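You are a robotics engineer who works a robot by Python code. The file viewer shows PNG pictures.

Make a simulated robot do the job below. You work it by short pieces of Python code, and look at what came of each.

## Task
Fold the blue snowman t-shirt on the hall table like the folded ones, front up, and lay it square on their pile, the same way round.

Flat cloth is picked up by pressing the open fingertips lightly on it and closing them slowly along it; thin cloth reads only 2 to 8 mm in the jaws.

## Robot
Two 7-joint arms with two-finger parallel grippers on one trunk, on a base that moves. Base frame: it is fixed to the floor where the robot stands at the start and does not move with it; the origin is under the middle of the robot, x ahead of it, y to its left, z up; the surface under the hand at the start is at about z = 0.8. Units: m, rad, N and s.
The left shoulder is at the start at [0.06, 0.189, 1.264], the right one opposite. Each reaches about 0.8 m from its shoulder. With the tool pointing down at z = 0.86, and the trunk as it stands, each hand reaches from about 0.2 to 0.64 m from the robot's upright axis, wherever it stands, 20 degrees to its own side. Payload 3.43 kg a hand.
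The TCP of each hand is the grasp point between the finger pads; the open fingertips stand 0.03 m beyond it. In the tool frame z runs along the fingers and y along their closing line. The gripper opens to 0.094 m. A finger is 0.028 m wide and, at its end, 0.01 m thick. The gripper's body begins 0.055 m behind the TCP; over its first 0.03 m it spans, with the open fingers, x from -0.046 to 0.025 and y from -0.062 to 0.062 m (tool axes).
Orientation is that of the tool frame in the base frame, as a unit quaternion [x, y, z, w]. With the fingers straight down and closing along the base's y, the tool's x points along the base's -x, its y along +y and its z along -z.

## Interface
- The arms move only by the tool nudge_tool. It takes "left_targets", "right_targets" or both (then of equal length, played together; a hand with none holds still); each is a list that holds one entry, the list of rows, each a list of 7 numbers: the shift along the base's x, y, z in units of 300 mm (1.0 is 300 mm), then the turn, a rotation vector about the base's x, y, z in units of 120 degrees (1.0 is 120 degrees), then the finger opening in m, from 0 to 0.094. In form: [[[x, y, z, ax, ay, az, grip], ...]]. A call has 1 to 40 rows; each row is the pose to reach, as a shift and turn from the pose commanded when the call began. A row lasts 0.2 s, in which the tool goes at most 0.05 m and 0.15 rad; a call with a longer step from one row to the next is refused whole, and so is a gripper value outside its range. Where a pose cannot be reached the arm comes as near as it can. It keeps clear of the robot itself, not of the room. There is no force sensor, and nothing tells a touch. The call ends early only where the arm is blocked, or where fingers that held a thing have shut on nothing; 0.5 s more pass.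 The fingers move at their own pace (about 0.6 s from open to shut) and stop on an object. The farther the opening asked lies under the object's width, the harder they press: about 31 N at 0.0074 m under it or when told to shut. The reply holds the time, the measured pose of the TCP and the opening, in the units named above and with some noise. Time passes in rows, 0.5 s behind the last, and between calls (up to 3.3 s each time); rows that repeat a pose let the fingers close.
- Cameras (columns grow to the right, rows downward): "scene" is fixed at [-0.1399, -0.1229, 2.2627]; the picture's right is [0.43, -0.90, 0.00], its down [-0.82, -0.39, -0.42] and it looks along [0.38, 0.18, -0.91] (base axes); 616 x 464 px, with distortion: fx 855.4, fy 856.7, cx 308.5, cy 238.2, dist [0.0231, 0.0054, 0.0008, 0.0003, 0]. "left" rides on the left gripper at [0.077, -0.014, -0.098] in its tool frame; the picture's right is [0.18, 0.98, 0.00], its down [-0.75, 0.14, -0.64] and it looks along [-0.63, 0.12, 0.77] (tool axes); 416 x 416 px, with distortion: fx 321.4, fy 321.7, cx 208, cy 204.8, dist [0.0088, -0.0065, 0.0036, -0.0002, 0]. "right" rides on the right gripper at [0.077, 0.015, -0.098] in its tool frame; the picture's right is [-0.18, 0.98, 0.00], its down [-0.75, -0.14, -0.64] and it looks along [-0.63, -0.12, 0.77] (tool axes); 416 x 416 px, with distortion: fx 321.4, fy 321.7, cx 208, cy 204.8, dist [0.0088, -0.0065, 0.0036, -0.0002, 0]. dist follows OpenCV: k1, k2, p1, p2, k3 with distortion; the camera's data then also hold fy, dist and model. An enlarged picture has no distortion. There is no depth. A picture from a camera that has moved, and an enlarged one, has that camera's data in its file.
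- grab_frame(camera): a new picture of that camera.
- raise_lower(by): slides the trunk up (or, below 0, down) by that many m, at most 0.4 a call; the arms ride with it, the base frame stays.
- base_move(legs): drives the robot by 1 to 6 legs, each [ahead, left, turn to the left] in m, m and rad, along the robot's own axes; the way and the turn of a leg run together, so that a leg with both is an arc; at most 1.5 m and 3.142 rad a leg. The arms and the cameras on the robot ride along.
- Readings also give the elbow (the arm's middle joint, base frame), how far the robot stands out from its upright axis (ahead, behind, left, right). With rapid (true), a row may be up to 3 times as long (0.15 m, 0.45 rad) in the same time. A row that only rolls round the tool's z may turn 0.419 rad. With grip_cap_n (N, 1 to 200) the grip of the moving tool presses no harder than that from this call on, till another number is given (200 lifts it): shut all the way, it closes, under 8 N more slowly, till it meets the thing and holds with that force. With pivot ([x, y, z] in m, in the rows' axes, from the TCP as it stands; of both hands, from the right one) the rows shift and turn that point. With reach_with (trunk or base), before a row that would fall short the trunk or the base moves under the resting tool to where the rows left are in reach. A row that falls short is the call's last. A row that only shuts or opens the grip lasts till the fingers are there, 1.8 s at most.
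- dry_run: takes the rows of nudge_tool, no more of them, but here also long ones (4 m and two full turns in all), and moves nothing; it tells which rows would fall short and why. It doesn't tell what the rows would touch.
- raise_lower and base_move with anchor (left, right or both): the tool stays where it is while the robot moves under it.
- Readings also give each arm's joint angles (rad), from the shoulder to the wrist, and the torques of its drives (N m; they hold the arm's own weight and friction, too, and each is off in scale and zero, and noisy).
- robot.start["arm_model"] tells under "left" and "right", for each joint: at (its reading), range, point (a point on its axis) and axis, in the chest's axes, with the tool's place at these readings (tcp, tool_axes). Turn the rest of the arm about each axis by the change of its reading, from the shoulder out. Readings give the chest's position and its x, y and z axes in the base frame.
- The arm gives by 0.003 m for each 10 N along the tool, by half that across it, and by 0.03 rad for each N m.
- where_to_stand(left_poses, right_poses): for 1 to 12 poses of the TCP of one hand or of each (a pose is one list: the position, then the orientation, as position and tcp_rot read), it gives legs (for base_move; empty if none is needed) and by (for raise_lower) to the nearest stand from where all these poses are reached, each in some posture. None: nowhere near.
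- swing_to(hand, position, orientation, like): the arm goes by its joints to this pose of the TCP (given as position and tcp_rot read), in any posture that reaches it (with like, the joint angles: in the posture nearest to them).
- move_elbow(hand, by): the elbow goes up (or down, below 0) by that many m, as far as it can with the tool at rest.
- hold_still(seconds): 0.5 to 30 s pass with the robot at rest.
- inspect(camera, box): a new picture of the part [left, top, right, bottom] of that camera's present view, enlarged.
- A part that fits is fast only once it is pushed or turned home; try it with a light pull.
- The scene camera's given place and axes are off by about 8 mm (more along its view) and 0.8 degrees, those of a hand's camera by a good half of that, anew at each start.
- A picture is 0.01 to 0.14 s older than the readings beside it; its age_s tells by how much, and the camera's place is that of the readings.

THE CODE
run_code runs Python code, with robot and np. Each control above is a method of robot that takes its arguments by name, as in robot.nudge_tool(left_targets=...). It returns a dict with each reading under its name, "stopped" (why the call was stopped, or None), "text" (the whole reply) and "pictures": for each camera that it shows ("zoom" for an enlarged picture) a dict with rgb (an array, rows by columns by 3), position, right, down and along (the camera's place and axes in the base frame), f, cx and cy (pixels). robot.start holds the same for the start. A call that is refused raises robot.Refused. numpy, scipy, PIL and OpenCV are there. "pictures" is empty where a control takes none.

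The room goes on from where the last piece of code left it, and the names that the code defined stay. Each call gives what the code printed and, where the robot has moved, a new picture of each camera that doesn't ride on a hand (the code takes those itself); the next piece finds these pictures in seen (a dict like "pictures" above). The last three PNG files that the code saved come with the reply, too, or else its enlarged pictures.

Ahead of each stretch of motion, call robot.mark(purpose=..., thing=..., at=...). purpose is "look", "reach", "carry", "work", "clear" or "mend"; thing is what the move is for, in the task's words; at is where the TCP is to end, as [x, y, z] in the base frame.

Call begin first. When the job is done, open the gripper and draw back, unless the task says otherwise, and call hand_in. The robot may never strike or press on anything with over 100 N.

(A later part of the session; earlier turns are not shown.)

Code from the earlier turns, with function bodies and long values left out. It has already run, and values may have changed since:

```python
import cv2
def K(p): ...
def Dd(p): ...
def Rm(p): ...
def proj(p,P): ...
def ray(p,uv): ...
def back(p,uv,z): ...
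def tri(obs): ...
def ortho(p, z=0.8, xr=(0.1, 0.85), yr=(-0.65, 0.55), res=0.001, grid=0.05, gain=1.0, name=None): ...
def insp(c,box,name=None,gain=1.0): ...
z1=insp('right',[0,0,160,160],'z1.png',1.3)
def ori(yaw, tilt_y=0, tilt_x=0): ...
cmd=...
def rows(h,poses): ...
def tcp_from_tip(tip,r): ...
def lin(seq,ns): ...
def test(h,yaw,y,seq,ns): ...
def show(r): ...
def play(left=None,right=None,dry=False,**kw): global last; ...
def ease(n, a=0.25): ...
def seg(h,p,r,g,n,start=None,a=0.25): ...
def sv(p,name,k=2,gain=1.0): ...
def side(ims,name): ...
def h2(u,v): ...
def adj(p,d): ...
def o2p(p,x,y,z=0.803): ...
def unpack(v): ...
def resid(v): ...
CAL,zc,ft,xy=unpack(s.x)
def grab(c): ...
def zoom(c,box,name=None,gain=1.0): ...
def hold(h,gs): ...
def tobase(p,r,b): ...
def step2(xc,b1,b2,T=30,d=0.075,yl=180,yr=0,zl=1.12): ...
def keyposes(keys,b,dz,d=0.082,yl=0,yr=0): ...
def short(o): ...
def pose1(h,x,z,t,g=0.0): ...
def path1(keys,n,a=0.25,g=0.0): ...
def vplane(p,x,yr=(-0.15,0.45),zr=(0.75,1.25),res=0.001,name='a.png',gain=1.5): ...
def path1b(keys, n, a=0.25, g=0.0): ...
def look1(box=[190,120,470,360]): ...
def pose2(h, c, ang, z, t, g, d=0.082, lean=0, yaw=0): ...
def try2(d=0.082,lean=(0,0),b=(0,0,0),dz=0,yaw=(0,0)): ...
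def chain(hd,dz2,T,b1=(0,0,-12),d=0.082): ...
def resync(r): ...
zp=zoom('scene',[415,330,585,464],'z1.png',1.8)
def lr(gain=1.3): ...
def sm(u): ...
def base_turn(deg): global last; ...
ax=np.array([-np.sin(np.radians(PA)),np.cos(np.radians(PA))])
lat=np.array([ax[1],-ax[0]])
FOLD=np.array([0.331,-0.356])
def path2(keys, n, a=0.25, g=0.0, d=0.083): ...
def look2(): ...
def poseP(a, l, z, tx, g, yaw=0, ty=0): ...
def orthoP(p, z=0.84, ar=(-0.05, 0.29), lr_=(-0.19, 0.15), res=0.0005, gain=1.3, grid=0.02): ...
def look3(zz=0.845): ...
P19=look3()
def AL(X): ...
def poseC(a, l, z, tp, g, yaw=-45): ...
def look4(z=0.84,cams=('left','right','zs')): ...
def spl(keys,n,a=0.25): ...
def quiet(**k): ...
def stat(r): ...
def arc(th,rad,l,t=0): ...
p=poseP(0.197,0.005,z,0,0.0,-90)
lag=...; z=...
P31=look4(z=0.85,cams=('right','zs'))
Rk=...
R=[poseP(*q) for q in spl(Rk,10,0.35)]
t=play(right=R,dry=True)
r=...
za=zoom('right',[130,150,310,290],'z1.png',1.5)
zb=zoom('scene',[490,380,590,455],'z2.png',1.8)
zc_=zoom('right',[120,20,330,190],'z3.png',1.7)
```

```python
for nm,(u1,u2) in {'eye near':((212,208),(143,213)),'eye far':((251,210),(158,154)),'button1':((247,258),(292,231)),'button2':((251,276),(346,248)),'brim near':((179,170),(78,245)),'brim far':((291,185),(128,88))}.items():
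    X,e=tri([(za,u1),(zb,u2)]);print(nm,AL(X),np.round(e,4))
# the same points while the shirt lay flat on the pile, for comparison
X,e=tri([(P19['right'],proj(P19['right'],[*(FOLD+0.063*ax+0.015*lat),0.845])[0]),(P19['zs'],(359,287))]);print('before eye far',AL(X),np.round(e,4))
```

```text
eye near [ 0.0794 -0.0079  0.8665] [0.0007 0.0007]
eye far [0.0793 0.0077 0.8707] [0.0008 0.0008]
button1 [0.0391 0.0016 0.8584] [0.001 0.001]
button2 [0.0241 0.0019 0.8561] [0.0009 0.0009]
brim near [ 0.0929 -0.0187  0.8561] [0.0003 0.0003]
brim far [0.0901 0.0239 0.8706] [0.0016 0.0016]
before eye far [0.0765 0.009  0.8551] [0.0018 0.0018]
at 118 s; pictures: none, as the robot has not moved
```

```python
from scipy.ndimage import gaussian_filter as gf
def avgzoom(c,box,n=1):
    p=zoom(c,box); return p
zR=[zoom('right',b) for b in ([90,110,230,250],[200,110,340,250],[120,160,260,300])]
zS=[zoom('scene',b) for b in ([485,355,585,430],[480,389,580,464])]
ar=(-0.01,0.14);lr_=(-0.11,0.11);res=0.001
Lq,Aq=np.meshgrid(np.arange(lr_[1],lr_[0],-res),np.arange(ar[1],ar[0],-res),indexing='ij')
XY=FOLD+Aq[...,None]*ax+Lq[...,None]*lat
def warp(ps,z):
    acc=np.zeros(Aq.shape);w=np.zeros(Aq.shape)
    for p in ps:
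        uv=proj(p,np.dstack([XY,np.full_like(Aq,z)])).reshape(Aq.shape+(2,)).astype(np.float32)
        g=np.log(gf(p['rgb'].astype(np.float32).mean(2),1.0)+5); H,W=g.shape
        m=(uv[...,0]>1)&(uv[...,0]<W-2)&(uv[...,1]>1)&(uv[...,1]<H-2)
        g=g-gf(g,10)
        acc+=m*cv2.remap(g.astype(np.float32),uv[...,0],uv[...,1],cv2.INTER_LINEAR);w+=m
    return np.clip(acc/np.maximum(w,1),-0.05,0.05)
Z=np.arange(0.835,0.895,0.001);Sc=[]
for z_ in Z:
    A_=warp(zR,z_);B_=warp(zS,z_)
    Sc.append(gf(A_*B_,6)/np.sqrt(gf(A_*A_,6)*gf(B_*B_,6)+1e-12))
Sc=np.array(Sc);Hm=Z[Sc.argmax(0)];Cf=Sc.max(0)
np.set_printoptions(linewidth=200)
print('a:',np.round(Aq[0,10::15],3))
for i in range(10,Aq.shape[0],12): print(f'l={Lq[i,0]:+.3f}',' '.join(f'{(Hm[i,j]-0.84)*1000:4.0f}' if Cf[i,j]>0.35 else '   .' for j in range(10,Aq.shape[1],15)))
```

```text
a: [ 0.13   0.115  0.1    0.085  0.07   0.055  0.04   0.025  0.01  -0.005]
l=+0.100    .    .    .    .   45   44   38   19    .    0
l=+0.088    .    .    .    .    .   46   39    .    .    3
l=+0.076    .    .    .    .    .    .    .    .    5    4
l=+0.064    .    .    .    .    .    .    .    .    3    3
l=+0.052    .    .    .    .    .    .    .    .    .    .
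l=+0.040    .    .    .    .    .    .   18   13    .    .
l=+0.028    .    .    .   30   27   23   21   15   13    .
l=+0.016    .    .   24   31   29   24   23   16   12   37
l=+0.004   53    .   28   31   28   24   22   50   10   10
l=-0.008    .    .   24   28   16   23   22   16   10   31
l=-0.020    .    .    .   19   15   18   11    9   45   47
l=-0.032    .    .   14   12   11   11   10    9   47   48
l=-0.044    .    4    .    .   15    .   11   13   42    5
l=-0.056    .    .   23   21   18   16   14   14   41    6
l=-0.068    .   36   31   30   29   21    .   16   40   49
l=-0.080    .   35   35   35   33   32    .    .    .    .
l=-0.092    .   32    .    .    .   46    .    .    .    .
l=-0.104    .    .    .    .    .    .    .    .    .    .
at 118 s; pictures: 381_zoom.png, 382_zoom.png, 383_zoom.png
```

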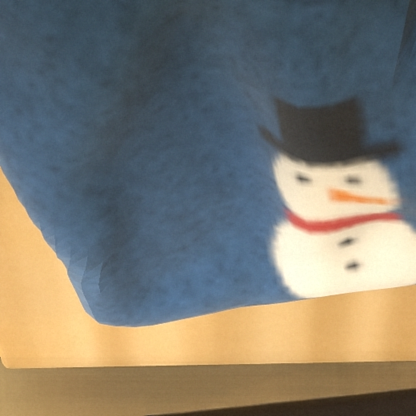

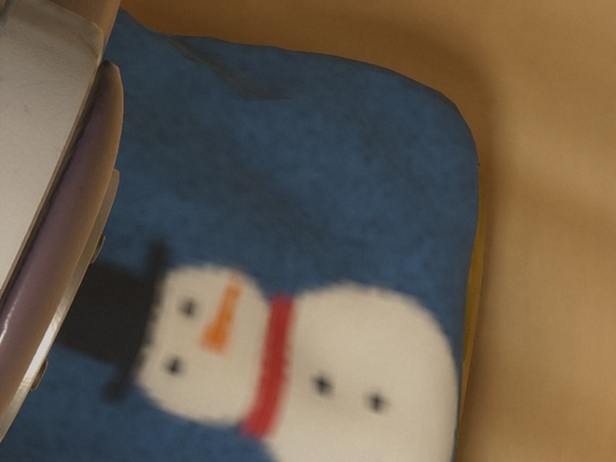

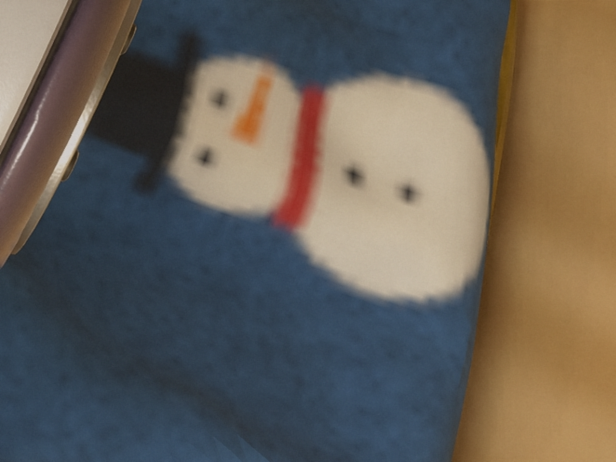

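```python
zR+= [zoom('right',b) for b in ([90,40,220,170],[200,30,330,160],[140,70,270,200])]
R=seg('right',[0.10,-0.29,1.03],ori(-70),0.094,10,a=0.35)
t=play(right=R,dry=True)
if 'every row' in t:
    robot.mark(purpose='clear',thing='blue snowman t-shirt on the pile: draw the hand back',at=R[-1][0].tolist())
    r=play(right=R)
    zs=zoom('scene',[410,325,595,464],'z2.png',1.8)
    zS2=[zoom('scene',b) for b in ([420,345,520,420],[415,389,515,464],[480,355,580,430],[475,389,575,464])]
    side([orthoP(zp,z=0.825,gain=1.7,ar=(-0.04,0.27),lr_=(-0.14,0.14)),orthoP(zs,z=0.858,gain=1.8,ar=(-0.04,0.27),lr_=(-0.14,0.14))],'a.png')
    ar=(-0.01,0.235)
    Lq,Aq=np.meshgrid(np.arange(lr_[1],lr_[0],-res),np.arange(ar[1],ar[0],-res),indexing='ij')
    XY=FOLD+Aq[...,None]*ax+Lq[...,None]*lat
    Sc=[]
    for z_ in Z:
        A_=warp(zR,z_);B_=warp(zS2,z_)
        Sc.append(gf(A_*B_,6)/np.sqrt(gf(A_*A_,6)*gf(B_*B_,6)+1e-12))
    Sc=np.array(Sc);Hm=Z[Sc.argmax(0)];Cf=Sc.max(0)
    print('a:      ',' '.join(f'{v*1000:4.0f}' for v in Aq[0,20:-15:15]))
    for i in range(22,Aq.shape[0]-10,12): print(f'l={Lq[i,0]:+.3f}',' '.join(f'{(Hm[i,j]-0.84)*1000:4.0f}' if Cf[i,j]>0.35 else '   .' for j in range(20,Aq.shape[1]-15,15)))
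```

```text
every row is in reach
left pos [ 0.5467 -0.2141  0.9601] cmd [ 0.5479 -0.2136  0.96  ] rot err [0.001 0.008 0.005] grip 0.0552
   q [0.496, 0.934, 0.187, 1.604, 0.007, 0.422, 0.752] tau [-0.01, -10.56, -6.12, -2.78, -0.13, 0.04, 0.01]
right pos [ 0.1001 -0.2895  1.0297] cmd [ 0.1  -0.29  1.03] rot err [ 0.002 -0.001 -0.001] grip 0.0932
   q [-0.543, 0.389, 0.44, 2.135, 0.01, 0.176, 0.651] tau [0.57, -9.41, -6.9, -2.41, -0.08, 0.0, 0.0]
t 120.9 stopped None chest [0.0023, -0.001, 1.2665] base [-0.0013, 0.0002, -1.108]
a:        215  200  185  170  155  140  125  110   95   80   65   50   35   20
l=+0.088    .    .    .    .    .    .    .    .    .   45   45   41    .   12
l=+0.076    .    .    .    .    .   -1    .    .   12    .   15    .    .    .
l=+0.064    .   -5   -5   -5    .    .    .    .    .    .    .    .    .    .
l=+0.052    .   -5   -5    .    .    .    .    .    .    .    .    .    .    .
l=+0.040    .   -5   -3    .    .    .   11    .    .    .    .    .   16   10
l=+0.028    .    5    5    .    .    .   17    .   30   30   24   22   20   12
l=+0.016    .    7    7    .   28   29   30   30   30   30   28   24   22   13
l=+0.004    .    6    7   25   29   31   32   33   31   30   27   24   19   48
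l=-0.008   -5   -4    .   25   27   29   30    .   23   28   16   23   20   46
l=-0.020    .    .    .   24   26   23   18    .    0   18   16   18    9   10
l=-0.032    .    .   19   25   29   21   17   15   13   12   11   10    9   10
l=-0.044    1    .    .    .   33   34    .    .    .    .    .    .   11    .
l=-0.056    .    .    .    .   34   36   35    .   22    .   18    .    .    .
l=-0.068    .   -5    .    .   32   35   36   35    .    .    .    .    .    .
l=-0.080    .    .    .    .    .    .   35   35   35   35    .    .    .    .
l=-0.092    .    .    .    .    .    .    .   32   35   38    .    .    .    .
at 121 s; pictures: scene, z2.png, a.png
```

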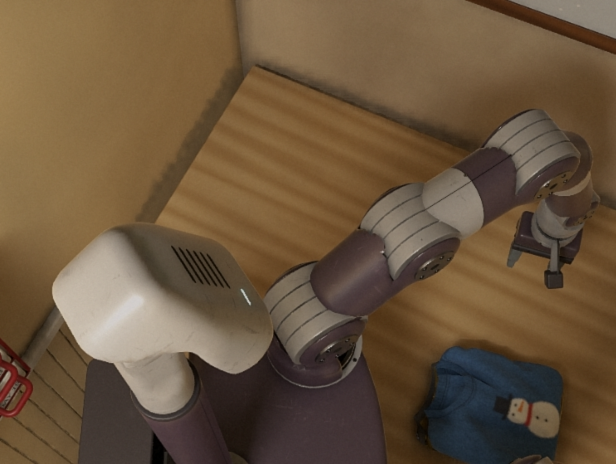

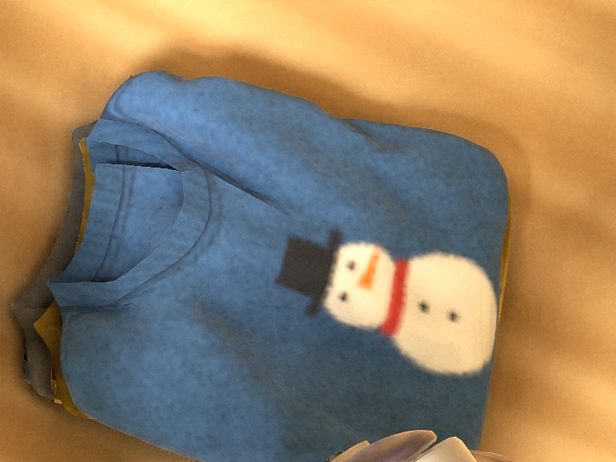

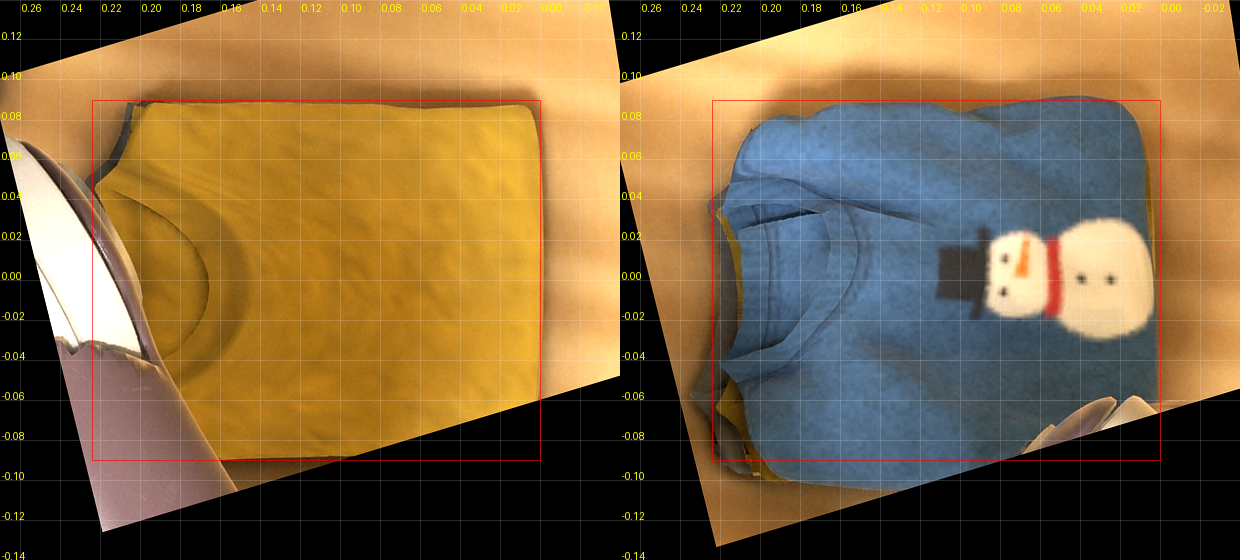

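```python
L=seg('left',[0.52,-0.11,1.05],cmd['left'][1],0.094,6,a=0.4)
t=play(left=L,dry=True)
if 'every row' in t:
    robot.mark(purpose='clear',thing='blue snowman t-shirt on the pile: draw the hands clear',at=L[-1][0].tolist())
    r=play(left=L)
zs2=zoom('scene',[410,325,595,464],'z2.png',1.8)
print('change since last picture',np.abs(gf(zs2['rgb'].astype(float).mean(2),2)-gf(zs['rgb'].astype(float).mean(2),2))[100:420,30:500].mean())
print('now: grey tips',AL(back(zc_,[(53,60)],0.805)[0]),AL(back(zc_,[(304,33)],0.805)[0]),'yellow far tip',AL(back(zc_,[(283,62)],0.818)[0]))
z1c=adj(z1,CAL['right'])
print('start: grey far tip',AL(back(z1c,[(304,177)],0.805)[0]),'yellow far tip',AL(back(z1c,[(270,177)],0.818)[0]))
ortho(grab('scene'),z=0.8,gain=1.5,xr=(0.1,0.85),yr=(-0.5,0.55),name='a.png')
```

```text
every row is in reach
left pos [ 0.519  -0.1099  1.05  ] cmd [ 0.52 -0.11  1.05] rot err [-0.006  0.004  0.007] grip 0.0922
   q [0.696, 0.534, 0.237, 1.983, 0.021, 0.387, 0.538] tau [-0.65, -8.36, -5.61, -2.71, -0.14, 0.07, -0.05]
right pos [ 0.1005 -0.2899  1.03  ] cmd [ 0.1  -0.29  1.03] rot err [ 0.001  0.002 -0.001] grip 0.0932
   q [-0.543, 0.391, 0.438, 2.131, 0.009, 0.182, 0.654] tau [-0.06, -9.72, -7.02, -1.98, -0.08, -0.07, 0.05]
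t 122.5 stopped None chest [0.0021, -0.0005, 1.2665] base [-0.0013, 0.0002, -1.108]
change since last picture 0.596753601954747
now: grey tips [ 0.2361 -0.0408  0.805 ] [0.2271 0.0589 0.805 ] yellow far tip [0.2214 0.0485 0.818 ]
start: grey far tip [0.2274 0.0573 0.805 ] yellow far tip [0.2197 0.0505 0.818 ]
at 122 s; pictures: scene, z2.png, a.png
```

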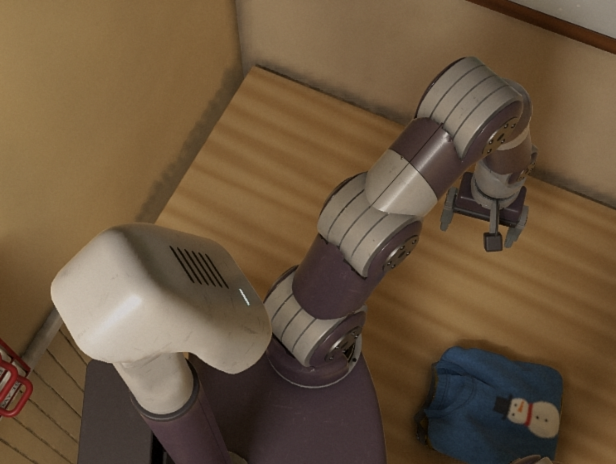

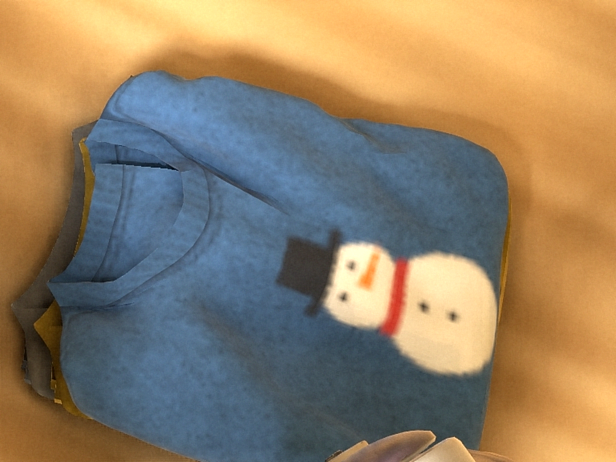

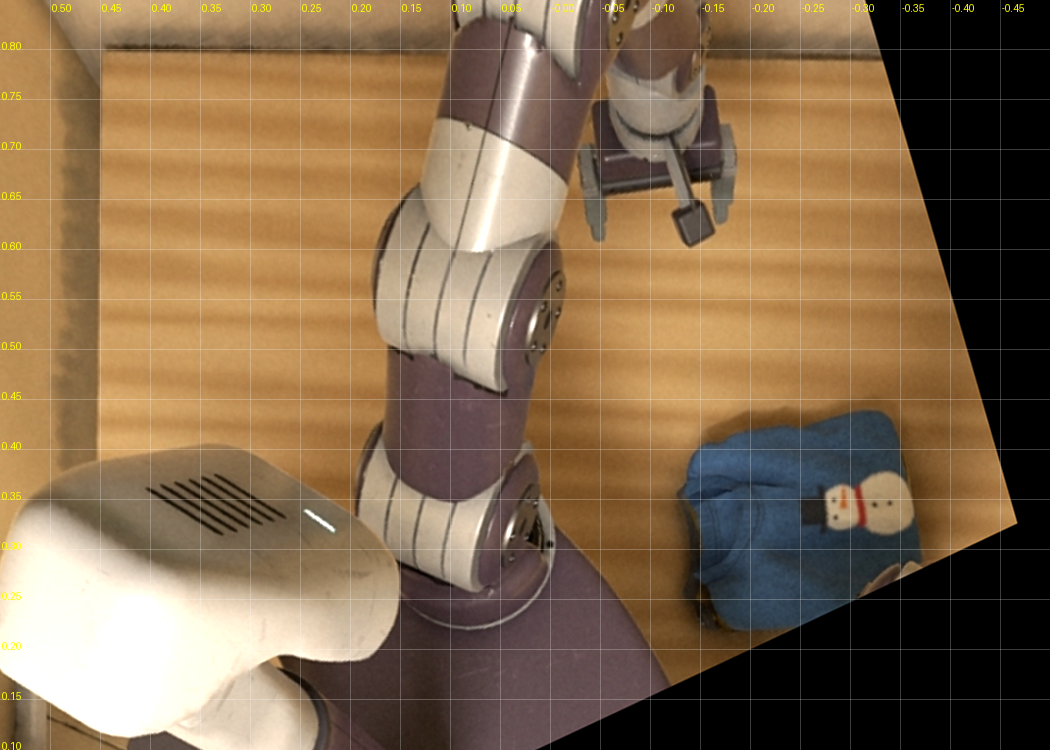

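Request:
hand_in()

```text
Handed in.
```

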